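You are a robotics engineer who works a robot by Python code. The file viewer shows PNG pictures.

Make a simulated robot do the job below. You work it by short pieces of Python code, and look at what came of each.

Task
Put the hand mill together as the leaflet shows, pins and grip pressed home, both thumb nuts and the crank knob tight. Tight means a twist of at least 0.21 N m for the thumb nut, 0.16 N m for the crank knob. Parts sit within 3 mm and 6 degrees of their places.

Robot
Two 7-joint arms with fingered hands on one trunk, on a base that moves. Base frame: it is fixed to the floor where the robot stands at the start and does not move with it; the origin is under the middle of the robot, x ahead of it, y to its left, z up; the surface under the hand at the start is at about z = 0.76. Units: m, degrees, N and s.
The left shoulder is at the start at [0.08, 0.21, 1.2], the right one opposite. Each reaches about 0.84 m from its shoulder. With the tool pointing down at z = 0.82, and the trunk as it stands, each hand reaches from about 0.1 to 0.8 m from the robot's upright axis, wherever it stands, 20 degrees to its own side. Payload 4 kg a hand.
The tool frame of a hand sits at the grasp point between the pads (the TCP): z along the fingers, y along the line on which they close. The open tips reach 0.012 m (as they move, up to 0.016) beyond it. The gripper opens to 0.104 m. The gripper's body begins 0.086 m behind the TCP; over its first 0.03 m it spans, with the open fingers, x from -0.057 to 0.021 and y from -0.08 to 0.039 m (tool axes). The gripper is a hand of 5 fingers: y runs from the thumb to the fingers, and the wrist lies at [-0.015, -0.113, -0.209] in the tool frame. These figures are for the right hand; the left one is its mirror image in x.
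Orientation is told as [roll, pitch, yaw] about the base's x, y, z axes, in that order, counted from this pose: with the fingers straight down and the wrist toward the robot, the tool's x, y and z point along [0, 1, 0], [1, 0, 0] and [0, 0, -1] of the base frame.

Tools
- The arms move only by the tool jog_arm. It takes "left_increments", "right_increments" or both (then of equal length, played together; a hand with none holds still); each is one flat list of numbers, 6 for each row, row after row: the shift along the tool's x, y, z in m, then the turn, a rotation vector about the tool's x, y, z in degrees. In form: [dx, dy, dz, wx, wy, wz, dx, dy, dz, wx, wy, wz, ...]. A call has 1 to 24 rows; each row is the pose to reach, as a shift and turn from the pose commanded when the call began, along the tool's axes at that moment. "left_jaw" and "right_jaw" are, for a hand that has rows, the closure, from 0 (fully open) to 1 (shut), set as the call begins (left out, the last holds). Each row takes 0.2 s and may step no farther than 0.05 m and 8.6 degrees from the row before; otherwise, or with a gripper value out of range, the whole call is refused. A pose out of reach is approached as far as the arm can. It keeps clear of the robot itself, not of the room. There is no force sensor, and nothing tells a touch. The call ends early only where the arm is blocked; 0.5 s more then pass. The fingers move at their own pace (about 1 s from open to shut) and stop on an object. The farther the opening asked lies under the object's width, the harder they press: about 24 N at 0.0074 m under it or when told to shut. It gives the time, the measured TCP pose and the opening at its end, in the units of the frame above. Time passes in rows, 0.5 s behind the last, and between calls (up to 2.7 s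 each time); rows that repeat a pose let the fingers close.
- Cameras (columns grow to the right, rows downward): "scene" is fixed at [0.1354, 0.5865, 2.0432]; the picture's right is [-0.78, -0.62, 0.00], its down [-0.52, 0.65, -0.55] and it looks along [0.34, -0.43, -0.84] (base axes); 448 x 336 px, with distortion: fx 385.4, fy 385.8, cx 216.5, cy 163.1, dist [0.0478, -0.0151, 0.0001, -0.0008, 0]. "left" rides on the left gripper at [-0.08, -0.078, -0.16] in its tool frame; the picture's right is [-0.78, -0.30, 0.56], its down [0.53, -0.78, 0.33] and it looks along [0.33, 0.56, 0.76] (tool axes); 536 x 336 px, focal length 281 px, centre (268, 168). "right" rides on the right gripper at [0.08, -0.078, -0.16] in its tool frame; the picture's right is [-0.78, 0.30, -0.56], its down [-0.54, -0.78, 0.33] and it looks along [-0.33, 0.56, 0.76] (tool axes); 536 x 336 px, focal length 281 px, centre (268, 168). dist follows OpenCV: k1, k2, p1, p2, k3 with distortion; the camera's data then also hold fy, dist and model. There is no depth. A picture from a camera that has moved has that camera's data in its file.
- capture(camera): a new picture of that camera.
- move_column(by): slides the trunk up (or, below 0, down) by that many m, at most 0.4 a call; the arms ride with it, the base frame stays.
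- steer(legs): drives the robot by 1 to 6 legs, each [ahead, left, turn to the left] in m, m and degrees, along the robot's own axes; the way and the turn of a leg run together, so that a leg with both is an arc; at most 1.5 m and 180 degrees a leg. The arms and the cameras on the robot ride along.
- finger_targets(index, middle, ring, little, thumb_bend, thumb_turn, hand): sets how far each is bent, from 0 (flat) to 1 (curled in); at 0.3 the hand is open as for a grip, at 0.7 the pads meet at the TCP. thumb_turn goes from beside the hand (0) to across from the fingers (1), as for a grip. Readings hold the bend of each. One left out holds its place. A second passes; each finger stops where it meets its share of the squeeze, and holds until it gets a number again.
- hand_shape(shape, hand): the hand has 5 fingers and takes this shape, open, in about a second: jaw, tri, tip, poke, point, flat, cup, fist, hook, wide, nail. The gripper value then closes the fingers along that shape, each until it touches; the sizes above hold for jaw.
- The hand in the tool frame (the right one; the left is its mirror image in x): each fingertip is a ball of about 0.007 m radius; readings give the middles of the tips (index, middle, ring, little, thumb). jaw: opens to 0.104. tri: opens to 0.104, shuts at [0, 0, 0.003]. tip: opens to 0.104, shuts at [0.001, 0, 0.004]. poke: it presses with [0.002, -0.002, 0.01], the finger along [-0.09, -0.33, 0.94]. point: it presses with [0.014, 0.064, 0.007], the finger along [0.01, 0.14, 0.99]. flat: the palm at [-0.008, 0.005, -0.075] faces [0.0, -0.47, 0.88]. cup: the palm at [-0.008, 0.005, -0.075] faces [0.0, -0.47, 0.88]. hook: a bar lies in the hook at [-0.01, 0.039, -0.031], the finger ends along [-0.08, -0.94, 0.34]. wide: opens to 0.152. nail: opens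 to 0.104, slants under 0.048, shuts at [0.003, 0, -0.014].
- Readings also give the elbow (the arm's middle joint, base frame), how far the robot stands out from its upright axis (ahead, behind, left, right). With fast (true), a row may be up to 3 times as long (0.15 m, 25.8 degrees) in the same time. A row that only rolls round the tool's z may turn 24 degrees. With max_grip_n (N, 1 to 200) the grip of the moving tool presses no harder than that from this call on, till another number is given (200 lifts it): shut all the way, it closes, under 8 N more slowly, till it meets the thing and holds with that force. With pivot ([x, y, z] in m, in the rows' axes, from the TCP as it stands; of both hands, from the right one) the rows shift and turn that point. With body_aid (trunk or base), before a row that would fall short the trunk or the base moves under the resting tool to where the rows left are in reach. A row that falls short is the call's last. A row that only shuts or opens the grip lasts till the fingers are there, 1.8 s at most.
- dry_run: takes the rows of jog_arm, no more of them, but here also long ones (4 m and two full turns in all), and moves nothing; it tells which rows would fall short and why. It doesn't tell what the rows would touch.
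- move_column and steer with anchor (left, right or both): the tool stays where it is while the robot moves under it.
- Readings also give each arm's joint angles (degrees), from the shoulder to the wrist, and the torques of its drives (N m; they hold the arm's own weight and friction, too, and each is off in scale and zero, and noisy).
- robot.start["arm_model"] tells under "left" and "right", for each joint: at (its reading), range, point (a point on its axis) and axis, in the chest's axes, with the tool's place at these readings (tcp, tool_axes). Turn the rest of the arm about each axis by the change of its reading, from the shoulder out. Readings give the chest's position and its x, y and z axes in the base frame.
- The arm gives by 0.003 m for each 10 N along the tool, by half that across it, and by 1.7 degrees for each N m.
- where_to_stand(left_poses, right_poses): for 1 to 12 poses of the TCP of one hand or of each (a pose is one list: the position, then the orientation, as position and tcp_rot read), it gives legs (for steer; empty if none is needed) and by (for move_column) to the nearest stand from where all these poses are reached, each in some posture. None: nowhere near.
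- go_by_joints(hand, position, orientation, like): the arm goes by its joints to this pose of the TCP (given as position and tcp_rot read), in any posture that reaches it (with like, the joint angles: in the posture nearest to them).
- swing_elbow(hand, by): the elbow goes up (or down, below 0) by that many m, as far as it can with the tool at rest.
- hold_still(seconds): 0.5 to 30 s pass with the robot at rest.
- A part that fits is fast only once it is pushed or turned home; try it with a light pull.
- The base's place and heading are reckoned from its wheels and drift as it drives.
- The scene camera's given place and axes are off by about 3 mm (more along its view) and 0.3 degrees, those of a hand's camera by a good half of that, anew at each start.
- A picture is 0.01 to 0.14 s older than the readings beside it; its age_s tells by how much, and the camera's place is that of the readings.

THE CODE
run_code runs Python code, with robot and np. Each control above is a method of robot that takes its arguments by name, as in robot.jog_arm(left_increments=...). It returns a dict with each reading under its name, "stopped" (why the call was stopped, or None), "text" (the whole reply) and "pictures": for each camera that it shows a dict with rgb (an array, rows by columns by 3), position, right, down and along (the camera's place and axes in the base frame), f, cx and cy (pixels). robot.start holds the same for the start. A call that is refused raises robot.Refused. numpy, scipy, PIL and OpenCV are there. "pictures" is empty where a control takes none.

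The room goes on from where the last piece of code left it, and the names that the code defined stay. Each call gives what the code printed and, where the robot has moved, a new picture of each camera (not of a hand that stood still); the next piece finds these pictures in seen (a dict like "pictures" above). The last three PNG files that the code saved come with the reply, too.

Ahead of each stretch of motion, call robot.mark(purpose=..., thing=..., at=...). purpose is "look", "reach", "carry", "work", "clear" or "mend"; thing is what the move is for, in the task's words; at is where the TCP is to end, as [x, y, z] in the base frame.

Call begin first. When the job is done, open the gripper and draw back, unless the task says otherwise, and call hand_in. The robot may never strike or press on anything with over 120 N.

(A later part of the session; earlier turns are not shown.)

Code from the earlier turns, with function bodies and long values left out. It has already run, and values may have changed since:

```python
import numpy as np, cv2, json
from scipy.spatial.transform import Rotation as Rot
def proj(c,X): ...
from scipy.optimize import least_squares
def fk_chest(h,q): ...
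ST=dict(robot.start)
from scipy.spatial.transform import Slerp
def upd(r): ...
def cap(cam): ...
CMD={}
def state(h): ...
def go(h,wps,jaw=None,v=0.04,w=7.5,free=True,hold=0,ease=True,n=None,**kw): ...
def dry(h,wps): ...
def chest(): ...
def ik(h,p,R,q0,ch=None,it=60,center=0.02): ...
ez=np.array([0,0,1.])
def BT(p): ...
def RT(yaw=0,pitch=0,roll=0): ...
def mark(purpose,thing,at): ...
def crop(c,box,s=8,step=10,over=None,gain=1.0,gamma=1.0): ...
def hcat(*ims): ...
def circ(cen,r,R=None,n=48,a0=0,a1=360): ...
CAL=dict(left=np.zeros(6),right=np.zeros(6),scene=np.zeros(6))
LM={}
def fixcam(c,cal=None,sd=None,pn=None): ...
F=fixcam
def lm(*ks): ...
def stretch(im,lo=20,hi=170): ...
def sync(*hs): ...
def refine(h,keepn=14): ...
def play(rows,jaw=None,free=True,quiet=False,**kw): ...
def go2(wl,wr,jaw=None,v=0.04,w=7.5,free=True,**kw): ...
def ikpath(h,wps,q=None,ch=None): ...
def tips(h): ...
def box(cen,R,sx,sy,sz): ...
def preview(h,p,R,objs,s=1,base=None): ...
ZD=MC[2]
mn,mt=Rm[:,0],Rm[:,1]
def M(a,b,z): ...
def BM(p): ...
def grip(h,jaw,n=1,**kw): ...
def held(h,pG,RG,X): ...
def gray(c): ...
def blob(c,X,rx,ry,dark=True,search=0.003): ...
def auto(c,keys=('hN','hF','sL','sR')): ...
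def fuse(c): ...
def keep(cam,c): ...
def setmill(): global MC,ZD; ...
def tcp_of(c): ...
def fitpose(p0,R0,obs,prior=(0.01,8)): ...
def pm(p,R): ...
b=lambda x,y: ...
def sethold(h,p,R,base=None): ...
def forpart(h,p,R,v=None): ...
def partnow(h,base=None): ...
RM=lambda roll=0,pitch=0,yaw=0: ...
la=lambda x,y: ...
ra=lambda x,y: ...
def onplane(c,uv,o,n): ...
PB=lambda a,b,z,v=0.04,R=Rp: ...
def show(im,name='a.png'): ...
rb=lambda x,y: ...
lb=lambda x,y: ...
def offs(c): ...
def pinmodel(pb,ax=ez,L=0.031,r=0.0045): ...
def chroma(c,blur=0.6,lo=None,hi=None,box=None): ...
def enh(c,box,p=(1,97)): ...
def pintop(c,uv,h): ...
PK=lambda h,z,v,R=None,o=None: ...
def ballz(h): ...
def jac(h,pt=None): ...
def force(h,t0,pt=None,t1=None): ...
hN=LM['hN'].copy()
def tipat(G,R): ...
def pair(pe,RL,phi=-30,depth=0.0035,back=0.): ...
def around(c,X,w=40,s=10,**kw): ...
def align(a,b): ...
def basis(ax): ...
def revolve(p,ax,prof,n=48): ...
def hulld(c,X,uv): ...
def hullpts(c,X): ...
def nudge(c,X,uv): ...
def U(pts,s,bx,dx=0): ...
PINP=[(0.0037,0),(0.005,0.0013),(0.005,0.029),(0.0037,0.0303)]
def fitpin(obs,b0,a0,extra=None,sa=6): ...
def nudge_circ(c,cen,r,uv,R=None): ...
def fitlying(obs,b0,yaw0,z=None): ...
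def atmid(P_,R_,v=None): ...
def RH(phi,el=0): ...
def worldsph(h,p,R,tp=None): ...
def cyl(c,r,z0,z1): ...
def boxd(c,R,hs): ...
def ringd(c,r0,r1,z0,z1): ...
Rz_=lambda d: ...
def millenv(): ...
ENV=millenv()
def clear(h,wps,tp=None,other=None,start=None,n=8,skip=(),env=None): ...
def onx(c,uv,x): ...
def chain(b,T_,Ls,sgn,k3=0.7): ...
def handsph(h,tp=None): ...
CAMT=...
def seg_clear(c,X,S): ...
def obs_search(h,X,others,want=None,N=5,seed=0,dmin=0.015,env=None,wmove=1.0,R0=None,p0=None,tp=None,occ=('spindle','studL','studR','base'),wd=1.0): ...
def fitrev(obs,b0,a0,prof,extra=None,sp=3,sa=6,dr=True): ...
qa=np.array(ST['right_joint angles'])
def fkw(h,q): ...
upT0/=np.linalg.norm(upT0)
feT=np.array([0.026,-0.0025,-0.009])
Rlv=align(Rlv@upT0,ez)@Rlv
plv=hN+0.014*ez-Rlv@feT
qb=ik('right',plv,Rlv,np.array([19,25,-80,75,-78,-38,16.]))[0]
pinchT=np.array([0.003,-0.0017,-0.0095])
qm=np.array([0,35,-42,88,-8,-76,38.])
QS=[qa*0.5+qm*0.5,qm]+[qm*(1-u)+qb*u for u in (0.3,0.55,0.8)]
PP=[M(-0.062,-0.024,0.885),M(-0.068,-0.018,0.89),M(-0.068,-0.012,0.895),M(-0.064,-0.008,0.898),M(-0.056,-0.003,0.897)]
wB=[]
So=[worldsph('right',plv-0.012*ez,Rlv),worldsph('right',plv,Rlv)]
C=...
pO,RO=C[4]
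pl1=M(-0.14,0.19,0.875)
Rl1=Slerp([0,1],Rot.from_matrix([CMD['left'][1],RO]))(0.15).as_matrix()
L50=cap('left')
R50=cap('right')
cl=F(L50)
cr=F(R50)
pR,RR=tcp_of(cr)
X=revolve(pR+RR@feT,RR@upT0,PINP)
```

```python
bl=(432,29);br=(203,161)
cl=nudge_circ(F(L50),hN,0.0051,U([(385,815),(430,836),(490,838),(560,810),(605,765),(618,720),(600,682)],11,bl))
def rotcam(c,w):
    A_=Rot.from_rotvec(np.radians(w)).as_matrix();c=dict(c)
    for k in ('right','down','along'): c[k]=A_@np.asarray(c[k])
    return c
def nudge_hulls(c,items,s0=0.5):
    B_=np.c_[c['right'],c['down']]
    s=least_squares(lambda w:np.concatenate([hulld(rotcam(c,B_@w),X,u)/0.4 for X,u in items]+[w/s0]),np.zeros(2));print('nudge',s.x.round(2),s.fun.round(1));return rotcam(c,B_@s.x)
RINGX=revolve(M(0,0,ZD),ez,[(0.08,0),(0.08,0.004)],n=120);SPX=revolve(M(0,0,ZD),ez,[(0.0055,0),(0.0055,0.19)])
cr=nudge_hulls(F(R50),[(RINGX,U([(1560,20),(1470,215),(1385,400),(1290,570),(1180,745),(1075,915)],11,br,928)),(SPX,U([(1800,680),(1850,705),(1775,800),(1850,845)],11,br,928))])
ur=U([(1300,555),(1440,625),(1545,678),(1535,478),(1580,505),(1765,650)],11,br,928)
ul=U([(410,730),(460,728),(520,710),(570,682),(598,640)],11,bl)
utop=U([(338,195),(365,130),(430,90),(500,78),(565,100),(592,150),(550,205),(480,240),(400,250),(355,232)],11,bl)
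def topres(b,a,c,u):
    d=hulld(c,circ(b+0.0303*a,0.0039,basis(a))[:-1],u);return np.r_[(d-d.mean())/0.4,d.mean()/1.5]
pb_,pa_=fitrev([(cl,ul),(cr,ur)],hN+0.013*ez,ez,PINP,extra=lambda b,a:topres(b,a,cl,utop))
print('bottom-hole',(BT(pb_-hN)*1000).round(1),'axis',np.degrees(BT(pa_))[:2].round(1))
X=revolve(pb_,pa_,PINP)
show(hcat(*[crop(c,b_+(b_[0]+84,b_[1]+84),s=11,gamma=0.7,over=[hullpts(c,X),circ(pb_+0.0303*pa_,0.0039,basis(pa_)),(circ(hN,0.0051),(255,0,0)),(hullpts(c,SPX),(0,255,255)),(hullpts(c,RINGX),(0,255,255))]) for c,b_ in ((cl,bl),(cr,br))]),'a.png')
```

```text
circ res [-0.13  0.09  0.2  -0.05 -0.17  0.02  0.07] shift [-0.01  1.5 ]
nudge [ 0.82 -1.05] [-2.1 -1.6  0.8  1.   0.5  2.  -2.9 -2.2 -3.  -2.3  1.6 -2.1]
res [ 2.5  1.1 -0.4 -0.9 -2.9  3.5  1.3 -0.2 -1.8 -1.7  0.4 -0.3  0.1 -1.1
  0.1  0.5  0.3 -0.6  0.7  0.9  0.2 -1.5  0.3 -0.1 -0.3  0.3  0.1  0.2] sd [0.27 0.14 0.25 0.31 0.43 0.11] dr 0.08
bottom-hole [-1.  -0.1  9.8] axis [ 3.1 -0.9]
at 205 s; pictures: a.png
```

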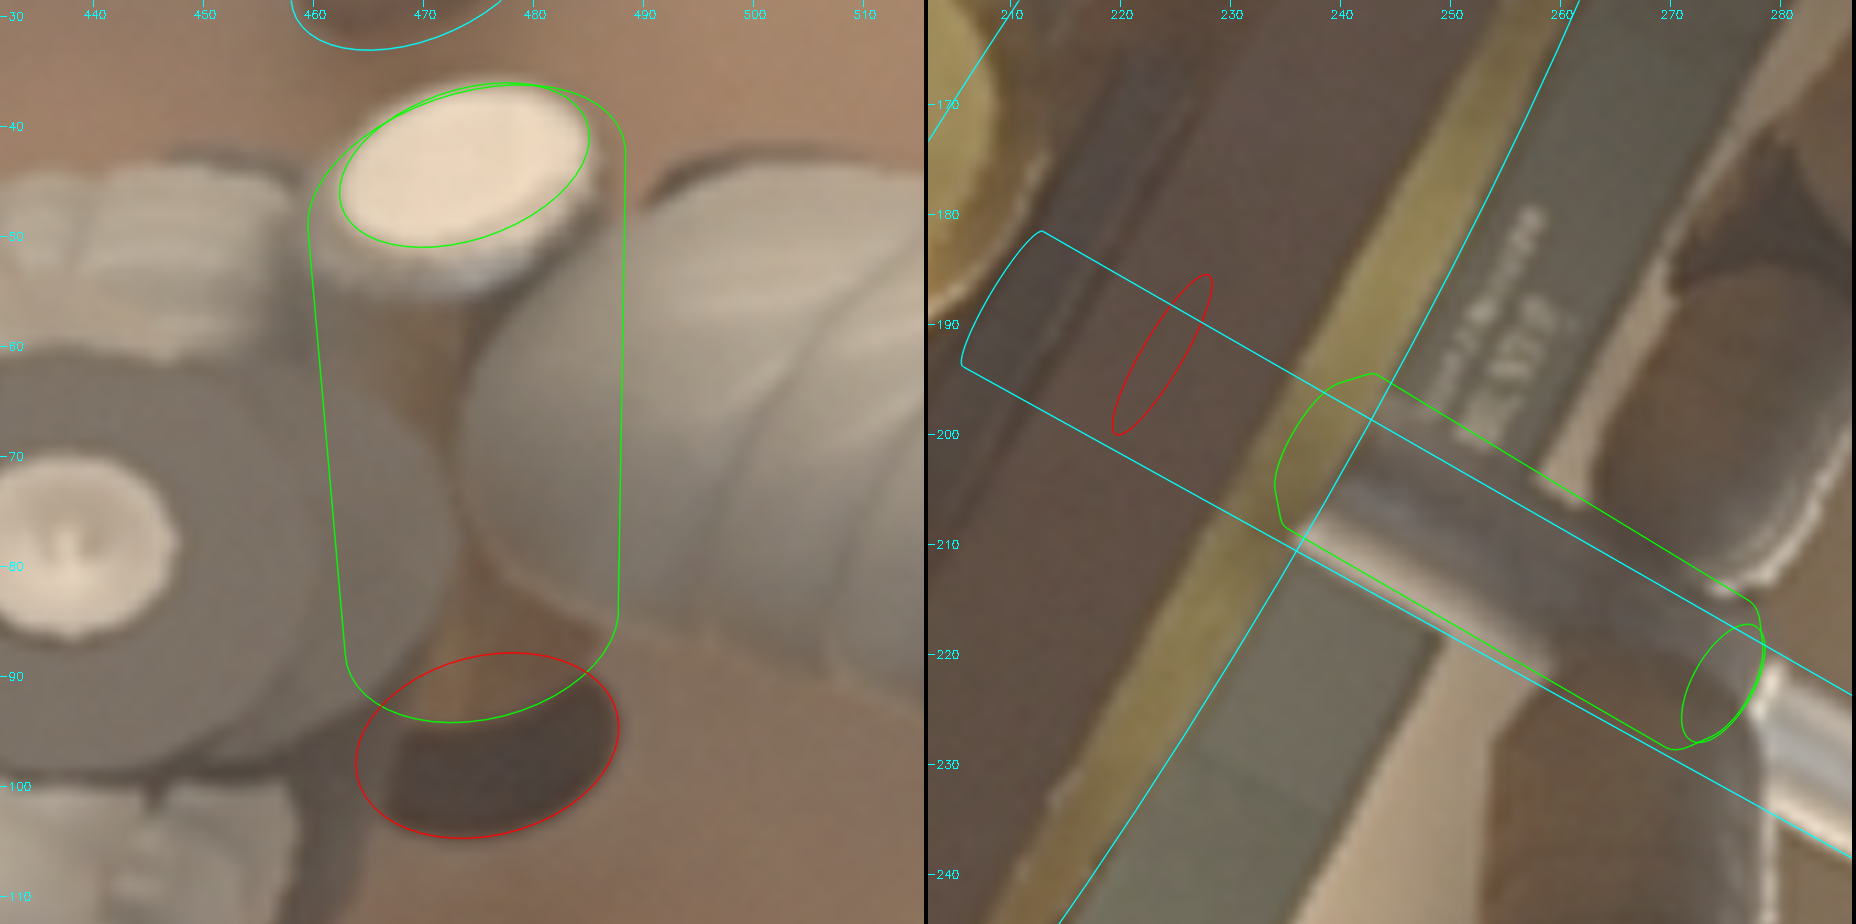

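```python
c_=F(R50)
def rod_(p,r,z1): return hullpts(c_,revolve(p,ez,[(r,0),(r,z1-p[2])]))
ov=[np.array([M(-0.083,-0.12,ZD),M(-0.083,0.12,ZD)]),hullpts(c_,RINGX),hullpts(c_,SPX),rod_(M(0,0.098,ZD),0.004,0.9635),rod_(M(0,-0.098,ZD),0.004,0.9635)]
show(crop(c_,(120,0,420,336),s=5,step=20,gamma=0.6,over=ov),'a.png')
print({k:(BM(np.array(lm(k))).round(4).tolist()) for k in LM} if False else list(LM.keys()))
print(offs(c_) if False else '',BM(c_['position']),BM(R50['position']),BM(CMD['right'][0]+CMD['right'][1]@CAMT['right'][0]))
print(CAL)
```

```text
['bLN', 'bRF', 'bRN', 'blk1', 'blk2', 'blk3', 'blk4', 'bw', 'dLF', 'dRF', 'fd1', 'fd2', 'hF', 'hN', 'm1', 'm2', 'm3', 'm4', 'nut1', 'nut2', 'postL', 'postR', 'run0', 'run1', 'run2', 'sL', 'sR', 'scLF', 'scLN', 'scRN', 'spT', 'stL', 'stR', 'w1', 'w2', 'dRN', 'fd3', 'fd4', 'knobT', 'sv4', 'pinA', 'pinB', 'scRF']
 [-0.2209 -0.0065  0.8149] [-0.2197 -0.0064  0.815 ] [-0.2187 -0.0055  0.8147]
{'left': array([-0.0003,  0.0007, -0.0035, -0.0345,  0.1504,  0.212 ]), 'right': array([ 0.0004, -0.    , -0.0012,  0.0224, -0.021 , -0.1988]), 'scene': array([ 0.0002,  0.0006,  0.0033, -0.0516, -0.048 ,  0.0602])}
at 205 s; pictures: a.png
```

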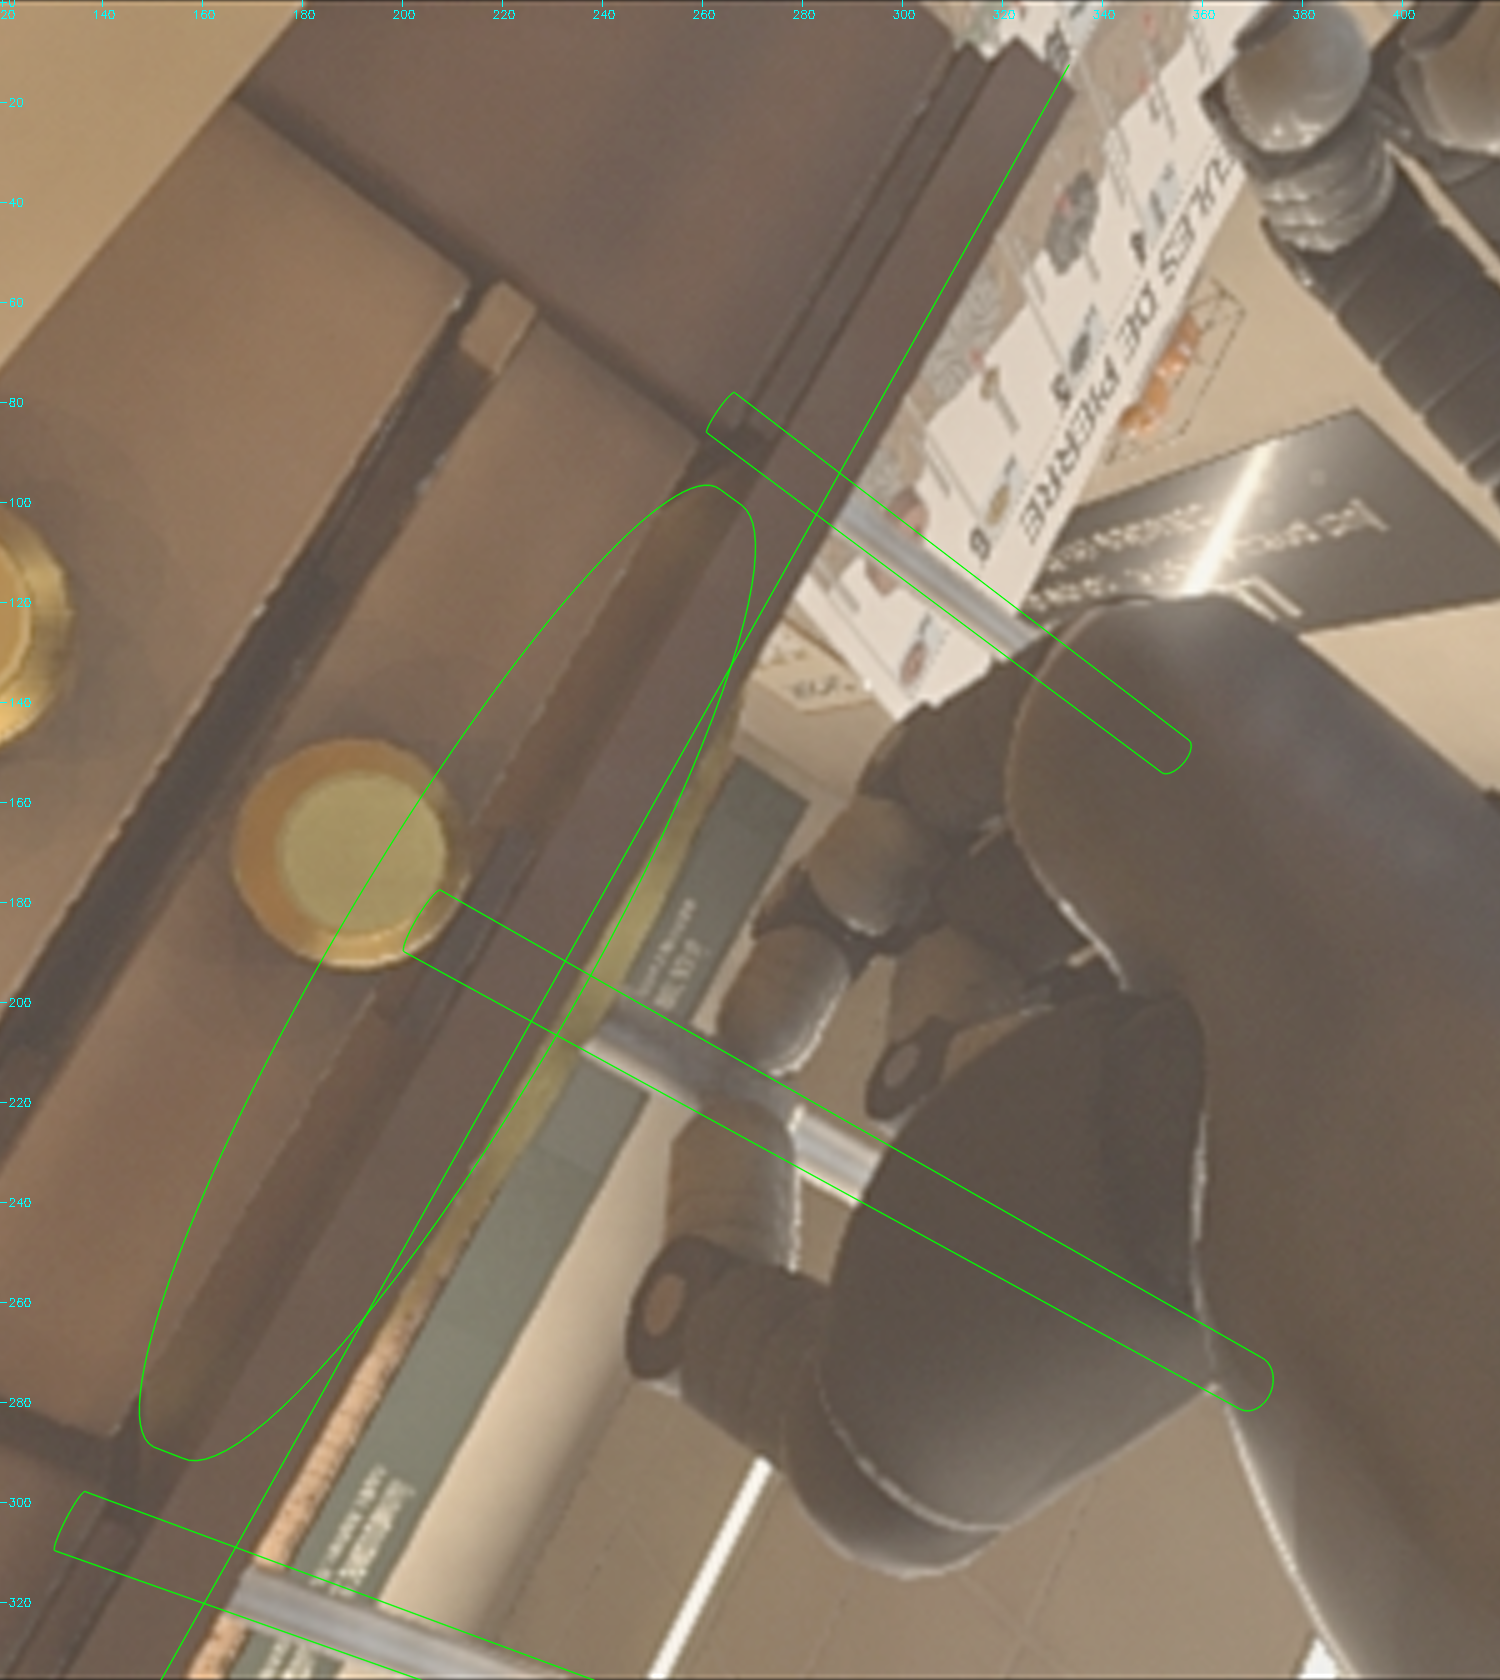

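```python
pb1=pb_+0.0004*ez-0.00025*mn
sethold('right',pb1,align(ez,pa_))
Rgoal=align(ez,ez+np.radians(0.6)*mn)
w_=forpart('right',hN+0.0026*ez,Rgoal);clear('right',[w_]);print(BM(w_[0]+w_[1]@CAMT['right'][0]))
go('right',[w_],v=0.004,w=2,free=False)
L51=cap('left');R51=cap('right');cl=F(L51);cr=F(R51)
bl=(432,38);br=(203,161)
show(hcat(*[crop(c,b_+(b_[0]+84,b_[1]+84),s=11,gamma=0.7) for c,b_ in ((cl,bl),(cr,br))]),'b.png')
```

```text
right {'block': (12, np.float64(1.0), 56), 'ring': (12, np.float64(1.0), 14), 'base': (13, np.float64(1.0), 13), 'knob': (16, np.float64(1.0), 56), 'table': (17, np.float64(1.0), 56), 'other': (27, np.float64(0.12), 8), 'knobs': (30, np.float64(1.0), 45)}
[-0.2151 -0.0063  0.7998]
right T [0.5882 0.2384 0.8875] w 0.0046 err mm [-0.2 -0.3  0.9] deg [ 0.2 -0.   0.1] t 205.9
pic 124 left
pic 125 right
at 206 s; pictures: scene, right, b.png
```

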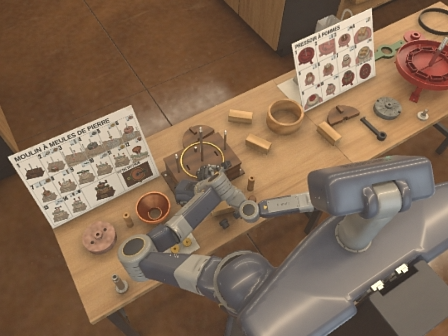

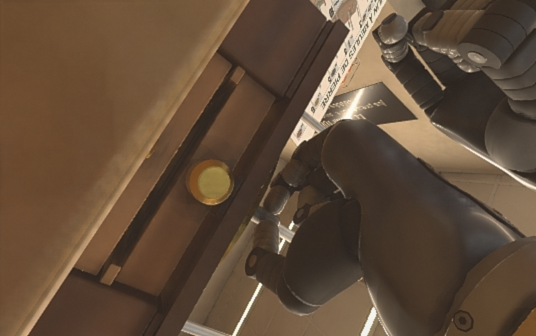

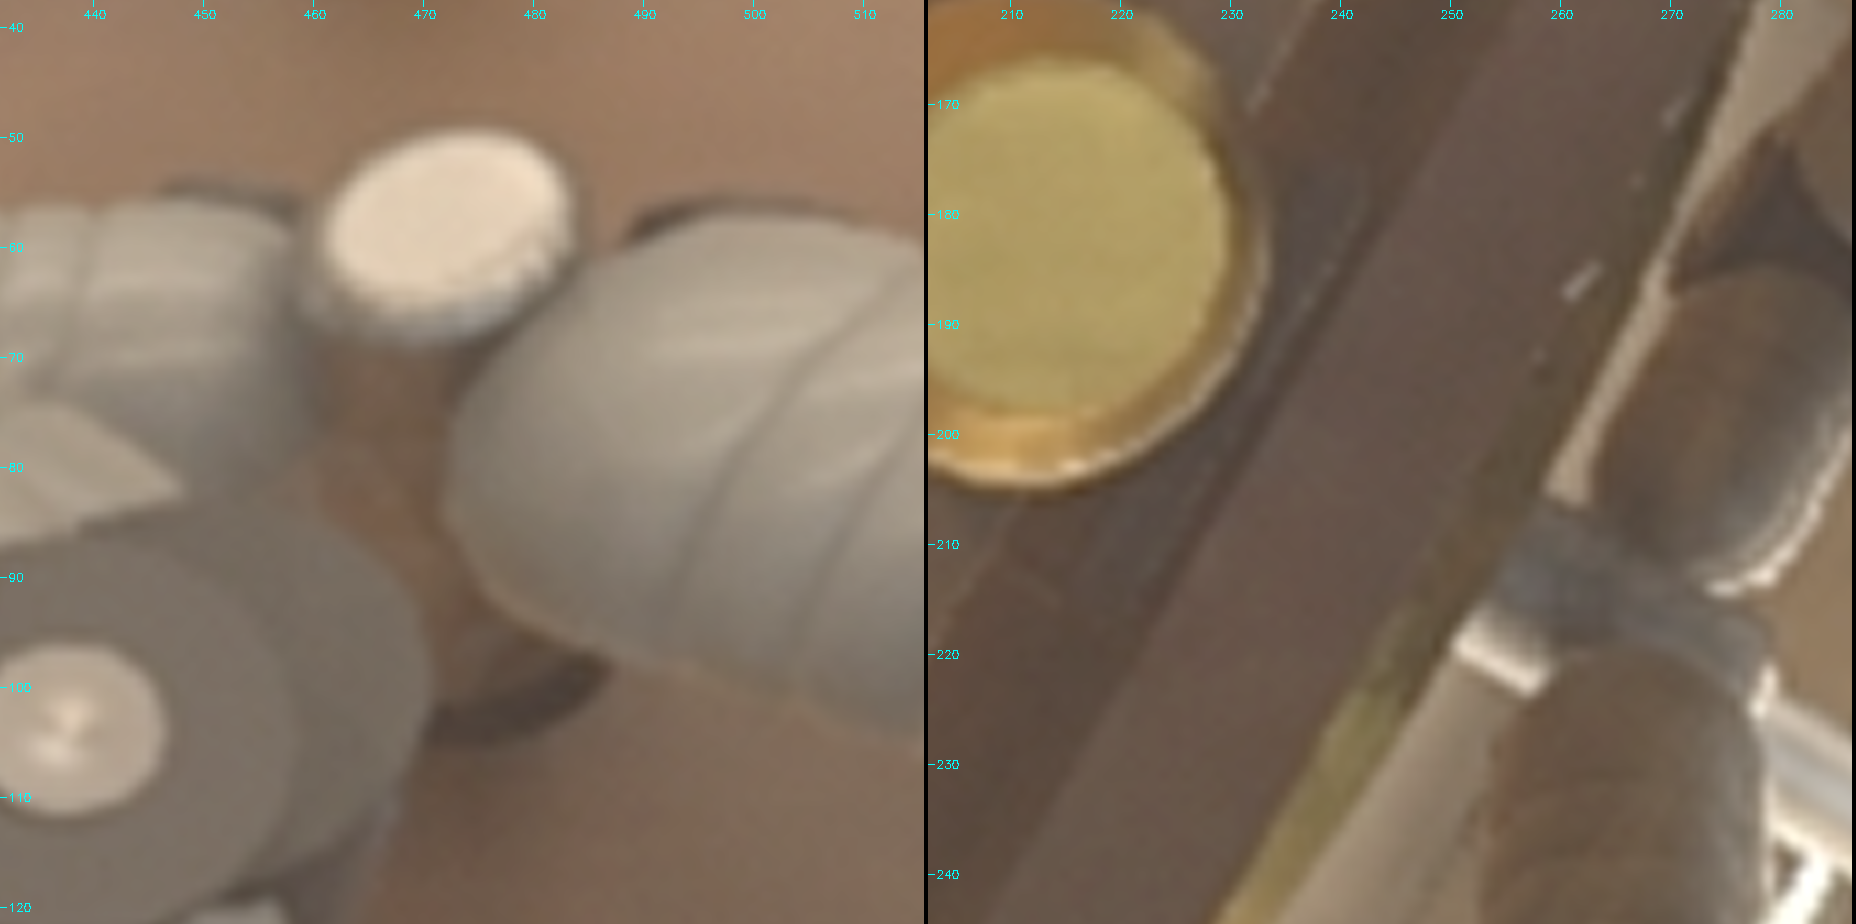

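```python
def camM(c): return np.c_[c['right'],c['down'],c['along']]
cr0=cr0_=nudge_hulls(F(R50),[(RINGX,U([(1560,20),(1470,215),(1385,400),(1290,570),(1180,745),(1075,915)],11,br,928)),(SPX,U([(1800,680),(1850,705),(1775,800),(1850,845)],11,br,928))])
relb=camM(cr0).T@(pb_-cr0['position']);rela=camM(cr0).T@pa_
cr=nudge_hulls(F(R51),[(RINGX,U([(1750,20),(1680,205),(1610,350),(1547,490),(1450,650),(1365,780),(1280,915)],11,br,928)),(SPX,U([(1800,690),(1850,712),(1770,815),(1850,855)],11,br,928))])
pbr=cr['position']+camM(cr)@relb;par=camM(cr)@rela
print('by right cam',(BT(pbr-hN)*1000).round(1),np.degrees(BT(par))[:2].round(1))
cl0=nudge_circ(F(L50),hN,0.0051,U([(385,815),(430,836),(490,838),(560,810),(605,765),(618,720),(600,682)],11,(432,29)))
cl=nudge(F(L51),hN,proj(cl0,hN).ravel());HX=circ(hN,0.0051)[:-1]
cl=nudge_hulls(cl,[(HX,U([(435,738),(480,745),(540,730),(590,695),(612,668)],11,bl))],s0=0.05)
ul=U([(440,708),(480,703),(525,688),(565,660)],11,bl)
utop=U([(327,240),(350,180),(410,140),(480,130),(540,152),(570,200),(530,255),(460,290),(390,297),(345,280)],11,bl)
pb2,pa2=fitrev([(cl,ul)],pbr,par,PINP,extra=lambda b,a:np.r_[topres(b,a,cl,utop),(b[2]-pbr[2]-0.0003)/0.0003,(b-pbr)@mt/0.0005],sa=1.5,dr=0.05)
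print('bottom-hole',(BT(pb2-hN)*1000).round(1),'axis',np.degrees(BT(pa2))[:2].round(1))
X=revolve(pb2,pa2,PINP)
show(hcat(*[crop(c,b_+(b_[0]+84,b_[1]+84),s=11,gamma=0.7,over=[hullpts(c,X),circ(pb2+0.0303*pa2,0.0039,basis(pa2)),(circ(hN,0.0051),(255,0,0)),(hullpts(c,SPX),(0,255,255)),(hullpts(c,RINGX),(0,255,255))]) for c,b_ in ((cl,bl),(cr,br))]),'a.png')
```

```text
nudge [ 0.82 -1.05] [-2.1 -1.6  0.8  1.   0.5  2.  -2.9 -2.2 -3.  -2.3  1.6 -2.1]
nudge [ 0.54 -1.08] [-1.3 -0.2 -0.5  1.5  0.4 -0.3  0.9 -2.7 -1.2 -1.5 -2.7  1.1 -2.2]
by right cam [ 0.4 -0.   2.8] [ 0.2 -0.2]
circ res [-0.13  0.09  0.2  -0.05 -0.17  0.02  0.07] shift [-0.01  1.5 ]
nudge [ 0.05 -0.03] [-0.3  0.9  0.8  0.2  0.3  1.1 -0.7]
res [ 0.4  0.1 -0.1 -0.5 -0.3  0.3  0.1  0.2 -0.1 -0.  -0.6  0.6  0.9 -0.1
 -1.4  1.   0.  -0.3 -0.1  0.1  0.1 -0.1  1.3] sd [0.23 0.27 0.3  0.51 0.37 0.05] dr -0.0
bottom-hole [-0.7  0.6  3. ] axis [-0.  -0.4]
at 206 s; pictures: a.png
```

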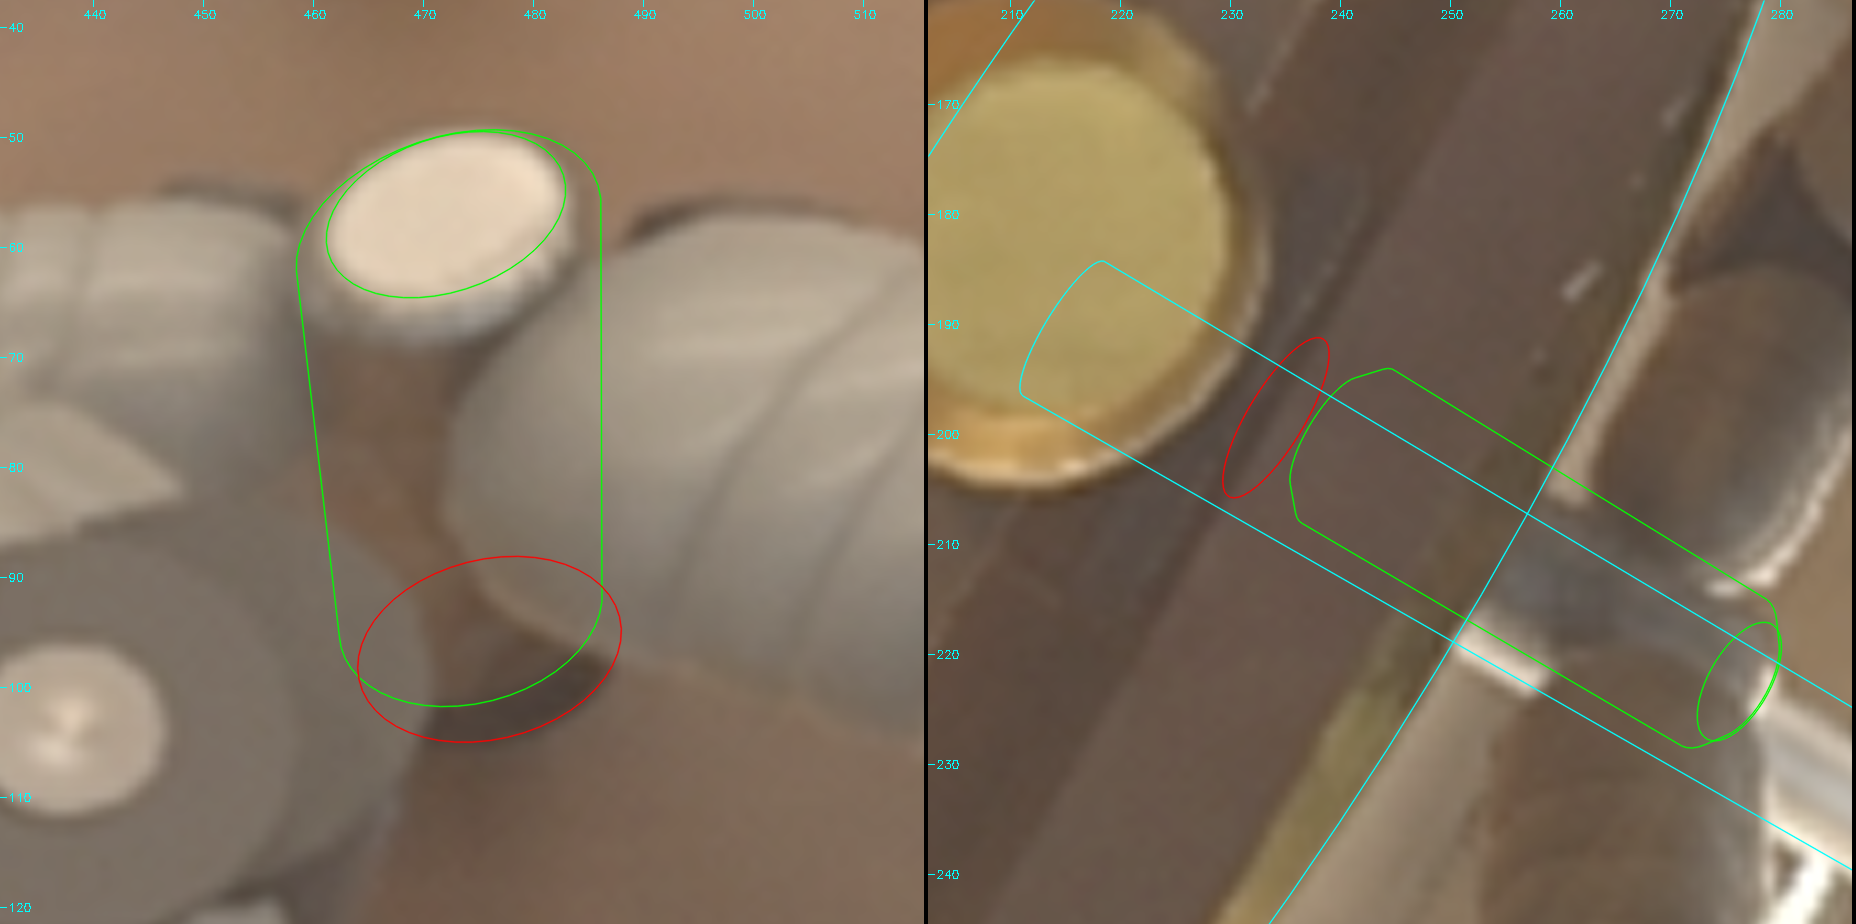

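```python
sethold('right',pb2+0.0002*mn-0.0001*mt,np.eye(3))
T0=np.array(ST['right_joint torques'])
mark('work','pin',forpart('right',hN-0.004*ez,np.eye(3))[0])
go('right',[forpart('right',hN+0.001*ez,np.eye(3),0.002),forpart('right',hN-0.0042*ez,np.eye(3),0.0015)],v=0.0015,w=2,free=False)
print(ST['right_fingertips'],force('right',T0))
L52=cap('left');R52=cap('right');cl=nudge(F(L52),hN,proj(cl,hN).ravel());cr=F(R52)
ov=[(circ(hN+(0.0303-d_)*ez,0.0039),c_) for d_,c_ in ((0,(255,0,0)),(0.003,(0,255,0)),(0.008,(0,128,255)))]+[(circ(hN,0.0051),(255,0,0))]
show(hcat(crop(cl,bl+(bl[0]+84,bl[1]+84),s=11,gamma=0.7,over=ov),crop(cr,br+(br[0]+84,br[1]+84),s=11,gamma=0.7)),'b.png')
```

```text
right T [0.5886 0.2386 0.878 ] w 0.0046 err mm [-0.2  0.4 -1.4] deg [ 0.  0. -0.] t 207.3
[[0.0045, 0.0081, -0.014], [-0.009, -0.0028, -0.0576], [-0.0249, -0.0054, -0.0631], [-0.0369, -0.0061, -0.0691], [0.0025, -0.0116, -0.0157]] (array([ 0.9,  0.1, -1.8]), array([-1.3, -0.4,  0.8,  0.1,  0.1, -0. , -0. ]))
pic 126 left
pic 127 right
at 207 s; pictures: scene, right, b.png
```

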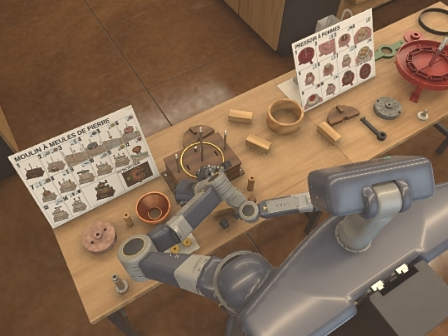

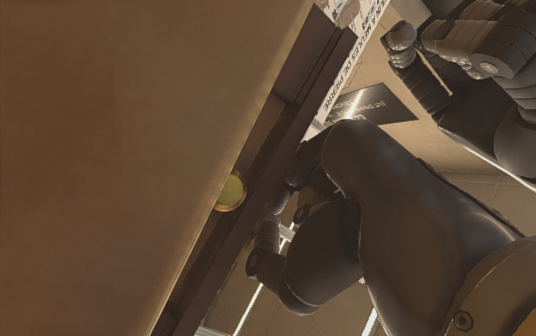

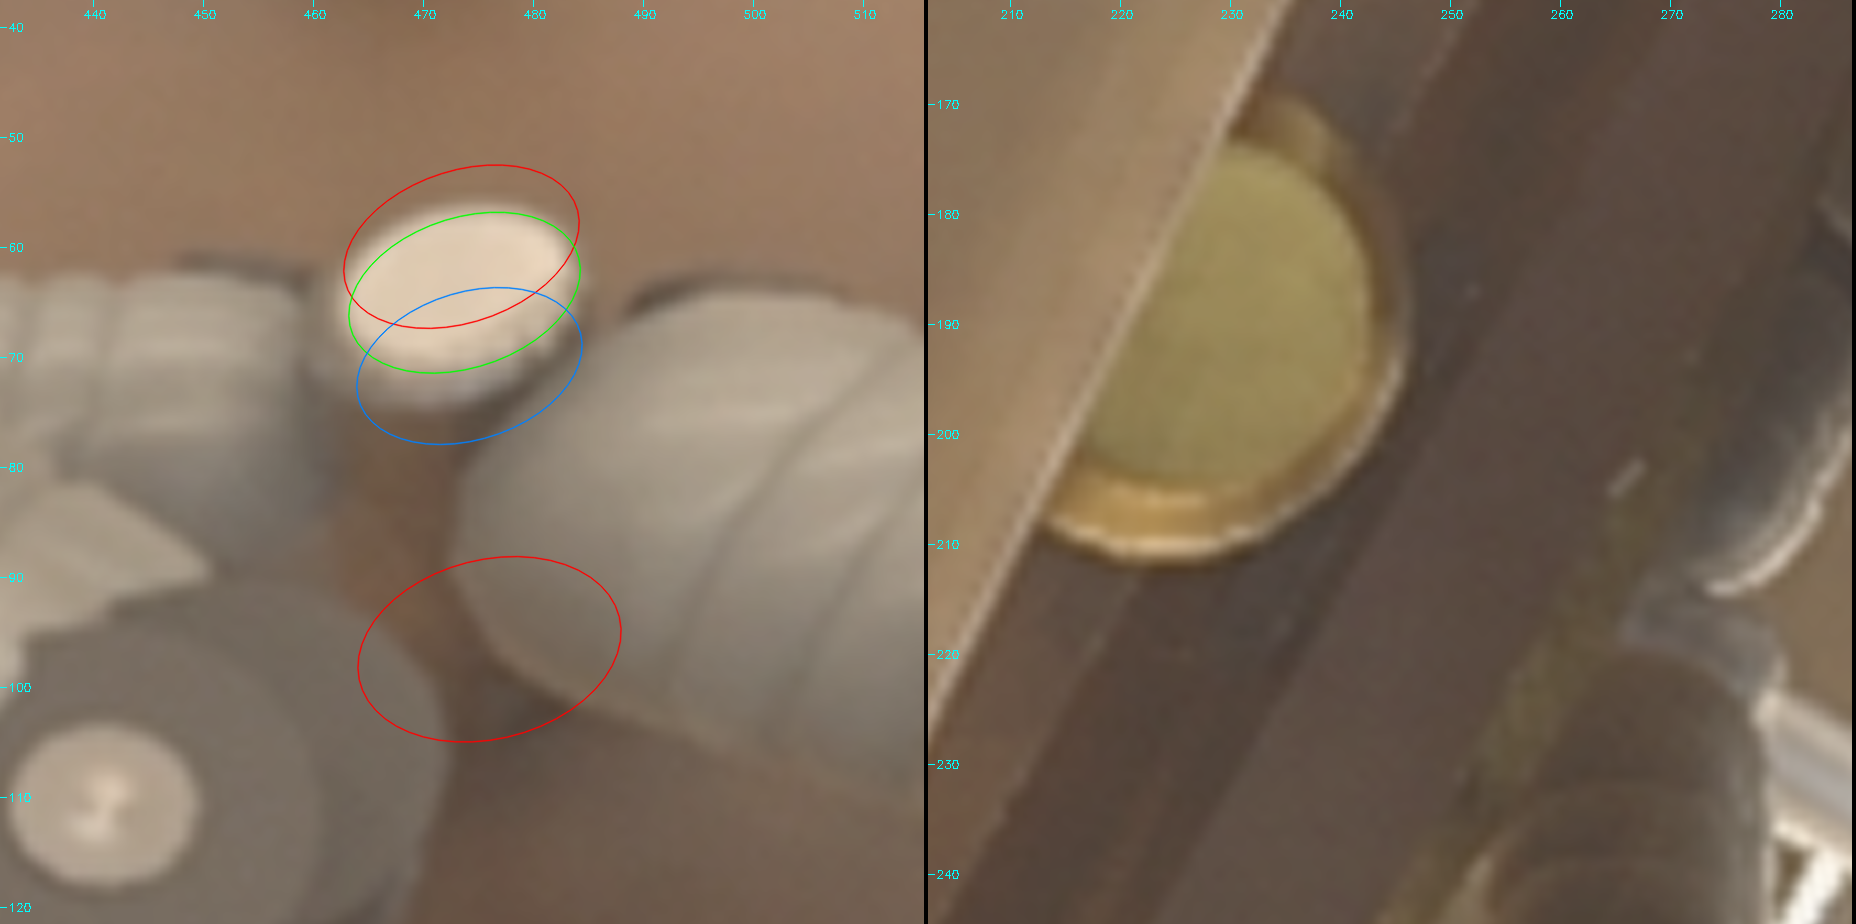

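```python
mark('clear','pin',CMD['right'][0]+0.03*ez)
grip('right',0.70,n=2)
L53=cap('left');cl=nudge(F(L53),hN,proj(cl,hN).ravel())
show(crop(cl,(420,30,530,130),s=9,gamma=0.7,over=ov),'b.png')
```

```text
right grip w 0.0308 bend [0.7, 0.93, 0.95, 0.97, 0.5, 1.0] err [1.1 0.2 0.2] t 208.9
[[ 0.0016  0.0235 -0.0128]
 [-0.0091 -0.0037 -0.0472]
 [-0.0254 -0.0069 -0.056 ]
 [-0.0363 -0.008  -0.0622]
 [ 0.0019 -0.0227 -0.0145]]
pic 128 left
at 209 s; pictures: scene, right, b.png
```

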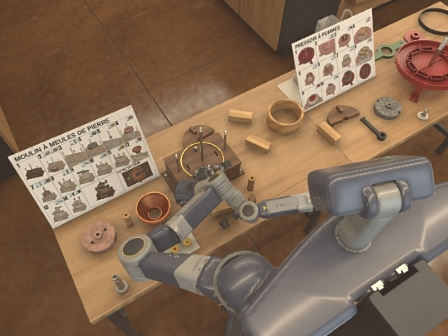

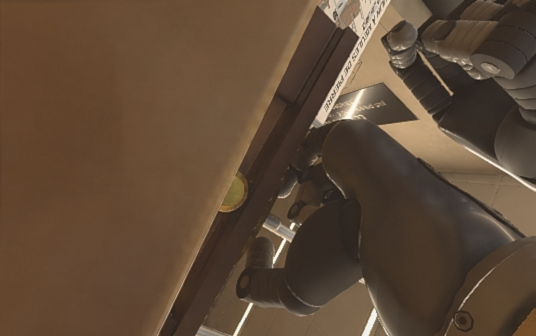

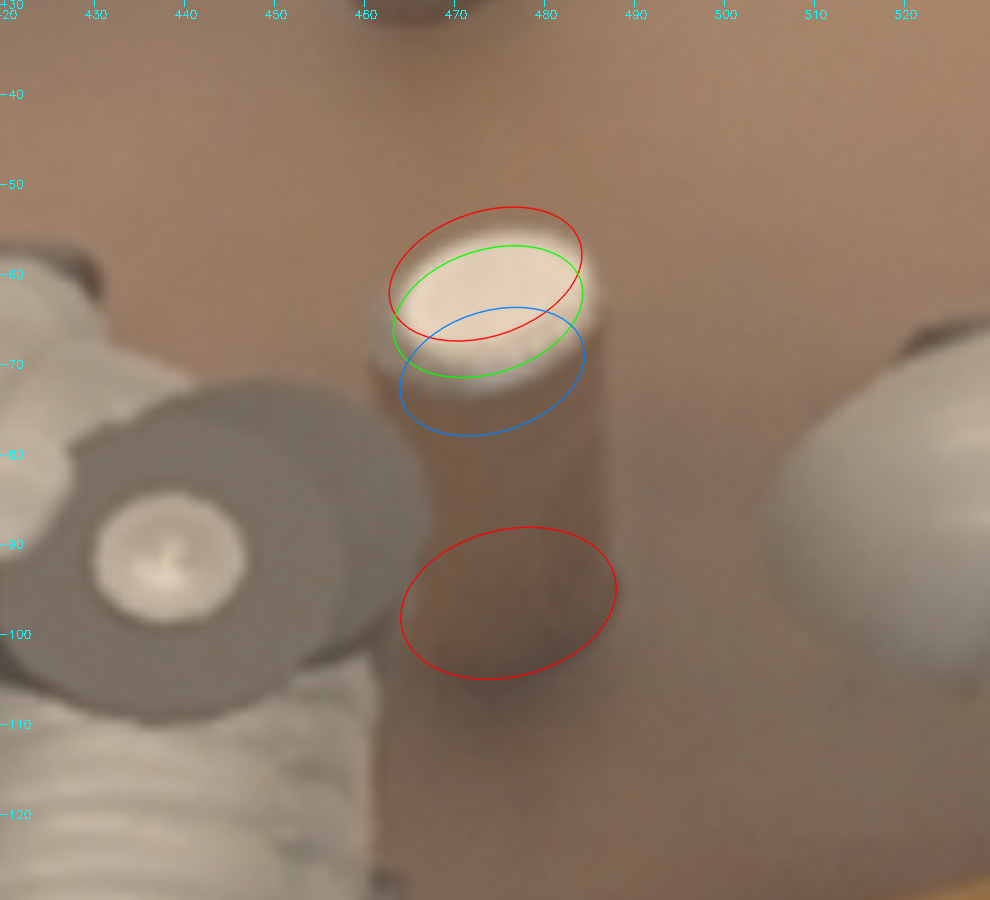

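```python
ENV['pinN']=cyl(hN,0.005,ZD,ZD+0.029)
POKEL=[[-0.0024,-0.0005,0.0035],[0.009,-0.003,-0.0576],[0.025,-0.0054,-0.063],[0.037,-0.006,-0.069],[0.004,-0.005,-0.04]]
ballL=np.array([-0.0024,-0.0005,0.0035])
Rpk=RT(5,-14);ptop=hN+0.0283*ez
ppk=ptop+0.007*ez-Rpk@ballL
clear('left',[(ppk-0.006*ez,Rpk)],start=(ppk+0.02*ez,Rpk),tp=POKEL,skip=('pinN','other'))
C=obs_search('right',[hN+0.003*ez,hN+0.024*ez,hN+0.035*ez],[worldsph('left',ppk,Rpk,POKEL)[np.r_[0:18,20:59]]],want=lambda d:3*abs(d[2]+0.3)+2*abs(d@mt-0.8),N=6,wmove=0.3,R0=RT(35,-25),p0=M(-0.12,-0.15,0.9),wd=1.5)
```

```text
left {'other': (-6, np.float64(1.0), 49), 'base': (23, np.float64(1.0), 19), 'spindle': (23, np.float64(0.12), 15), 'ring': (30, np.float64(1.0), 19)}
p [ 0.034 -0.127  0.873] cam [-0.155 -0.151  0.915] uv [23. 72.] clear 15 vis 7.3 reach 0.474 bend 42 dist 0.193 dir [ 0.55  0.78 -0.3 ] rot 85 cost 1.75
p [ 0.003 -0.143  0.816] cam [-0.16  -0.168  0.92 ] uv [23. 84.] clear 15 vis 7.7 reach 0.477 bend 43 dist 0.211 dir [ 0.52  0.8  -0.3 ] rot 110 cost 1.91
p [ 0.009 -0.104  0.965] cam [-0.166 -0.181  0.925] uv [ 23. 108.] clear 15 vis 8.0 reach 0.455 bend 59 dist 0.225 dir [ 0.52  0.8  -0.3 ] rot 66 cost 1.92
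p [ 0.005 -0.14   0.826] cam [-0.163 -0.169  0.921] uv [ 23. 113.] clear 15 vis 7.8 reach 0.479 bend 45 dist 0.214 dir [ 0.53  0.79 -0.3 ] rot 112 cost 1.94
p [-0.021 -0.082  0.932] cam [-0.178 -0.198  0.931] uv [214.  92.] clear 15 vis 8.5 reach 0.403 bend 41 dist 0.248 dir [ 0.52  0.8  -0.3 ] rot 46 cost 2.01
p [-0.011 -0.099  0.946] cam [-0.181 -0.194  0.931] uv [147.  79.] clear 17 vis 8.4 reach 0.417 bend 48 dist 0.246 dir [ 0.53  0.79 -0.3 ] rot 50 cost 2.04
at 209 s; pictures: none, as the robot has not moved
```

```python
p0,R0_=CMD['right'];pRo=M(-0.06,-0.165,0.88);RRo=RT(35,-35)
sl=Slerp([0,1],Rot.from_matrix([R0_,RRo]))
wps=[(p0+0.016*ez-0.012*R0_[:,2],R0_,0.012),(M(-0.09,-0.025,0.905),sl(0.15).as_matrix()),(M(-0.10,-0.10,0.90),sl(0.55).as_matrix()),(pRo,RRo)]
clear('right',wps);ikpath('right',wps,q=np.array(ST['right_joint angles']))
wl=[(M(-0.095,0.06,0.895),Slerp([0,1],Rot.from_matrix([CMD['left'][1],Rpk]))(0.6).as_matrix()),(ppk+0.02*ez-0.005*mn,Rpk),(ppk+0.005*ez,Rpk,0.008)]
clear('left',wl,tp=POKEL,other=(pRo,RRo));ikpath('left',wl,q=np.array(ST['left_joint angles']))
SH_open=[[-0.002,0.06,0.003]]+POKEL[1:4]+[[0,-0.06,0.002]]
clear('left',[CMD['left']],tp=[[-0.002,0.02,0.005]]+POKEL[1:],other=(pRo,RRo))
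```

```text
right {'base': (8, np.float64(0.12), 13), 'pinN': (9, np.float64(0.12), 51), 'ring': (10, np.float64(0.12), 15), 'table': (11, np.float64(0.12), 56), 'other': (12, np.float64(2.25), 8), 'knob': (13, np.float64(0.88), 56), 'block': (13, np.float64(0.12), 56), 'knobs': (28, np.float64(0.12), 45)}
right [0.5778 0.2429 0.8951] [ 18.  28. -86.  77. -73. -51.  15.] err 0.0 0.0 elbow [ 0.22 -0.05  0.93]
right [0.539  0.2147 0.905 ] [ 41.  20. -99.  93. -67. -44.  11.] err 0.0 0.0 elbow [ 0.15 -0.07  0.92]
right [0.5298 0.1396 0.9   ] [  67.   39. -114.  108.  -31.  -35.   28.] err 0.0 0.0 elbow [ 0.15 -0.18  0.97]
right [0.5706 0.075  0.88  ] [  66.   62. -111.   92.   19.   -1.   41.] err 0.0 0.0 elbow [ 0.18 -0.24  1.07]
left {'pinN': (5, np.float64(3.0), 19), 'base': (22, np.float64(0.12), 17), 'spindle': (23, np.float64(3.0), 15)}
left [0.533  0.2996 0.895 ] [  25.   73. -101.   99.   25.  -86.   97.] err 0.0 0.0 elbow [0.34 0.57 1.12]
left [0.5734 0.2426 0.9129] [ 18.  70. -94.  91.  19. -79.  86.] err 0.0 0.0 elbow [0.35 0.54 1.1 ]
left [0.5784 0.2427 0.8979] [ 18.  67. -93.  89.  16. -78.  84.] err 0.0 0.0 elbow [0.34 0.53 1.08]
left {'base': (10, np.float64(0.12), 18)}
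at 209 s; pictures: none, as the robot has not moved
```

```python
mark('clear','pin',pRo)
go('right',wps,v=0.035)
mark('reach','pin',ppk)
go('left',wl[:1],v=0.03)
upd(robot.hand_shape(shape='poke',hand='left'))
go('left',wl[1:],v=0.015,max_grip_n=200)
print(ST['left_fingertips'],ST['left_bend'])
L54=cap('left');R54=cap('right');cl=F(L54);cr=F(R54)
pL,RL=tcp_of(cl);bc=pL+RL@np.array(ST['left_fingertips'][0])
X=revolve(hN-0.002*ez,ez,PINP)
show(hcat(*[around(c,hN+0.025*ez,w=36,s=13,gamma=0.7,over=[hullpts(c,X),circ(bc,0.007,basis(bc-c['position'])),(circ(hN,0.0051),(255,0,0))]) for c in (cl,cr)]),'a.png')
show(hcat(*[around(c,hN+0.025*ez,w=36,s=13,gamma=0.7) for c in (cl,cr)]),'b.png')
```

```text
right T [0.5711 0.0755 0.8796] w 0.0308 err mm [ 0.6  0.5 -0.4] deg [-0.2 -0.   0.1] t 213.0
left T [0.5325 0.3002 0.894 ] w 0.0289 err mm [-0.5  0.6 -1. ] deg [ 0.1 -0.1  0.1] t 215.0
left T [0.5783 0.2433 0.8974] w 0.0 err mm [-0.1  0.7 -0.5] deg [-0.3  0.1 -0.1] t 218.6
[[-0.0027, 0.0005, 0.0031], [0.0094, -0.0035, -0.0481], [0.0253, -0.0072, -0.0545], [0.0369, -0.0081, -0.061], [-0.005, -0.0031, -0.0406]] [0.71, 0.93, 0.95, 0.96, 1.0, 1.0]
pic 129 left
pic 130 right
box (253, 188, 325, 260) s 13
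box (101, 38, 173, 110) s 13
box (253, 188, 325, 260) s 13
box (101, 38, 173, 110) s 13
at 219 s; pictures: scene, right, left, a.png, b.png
```

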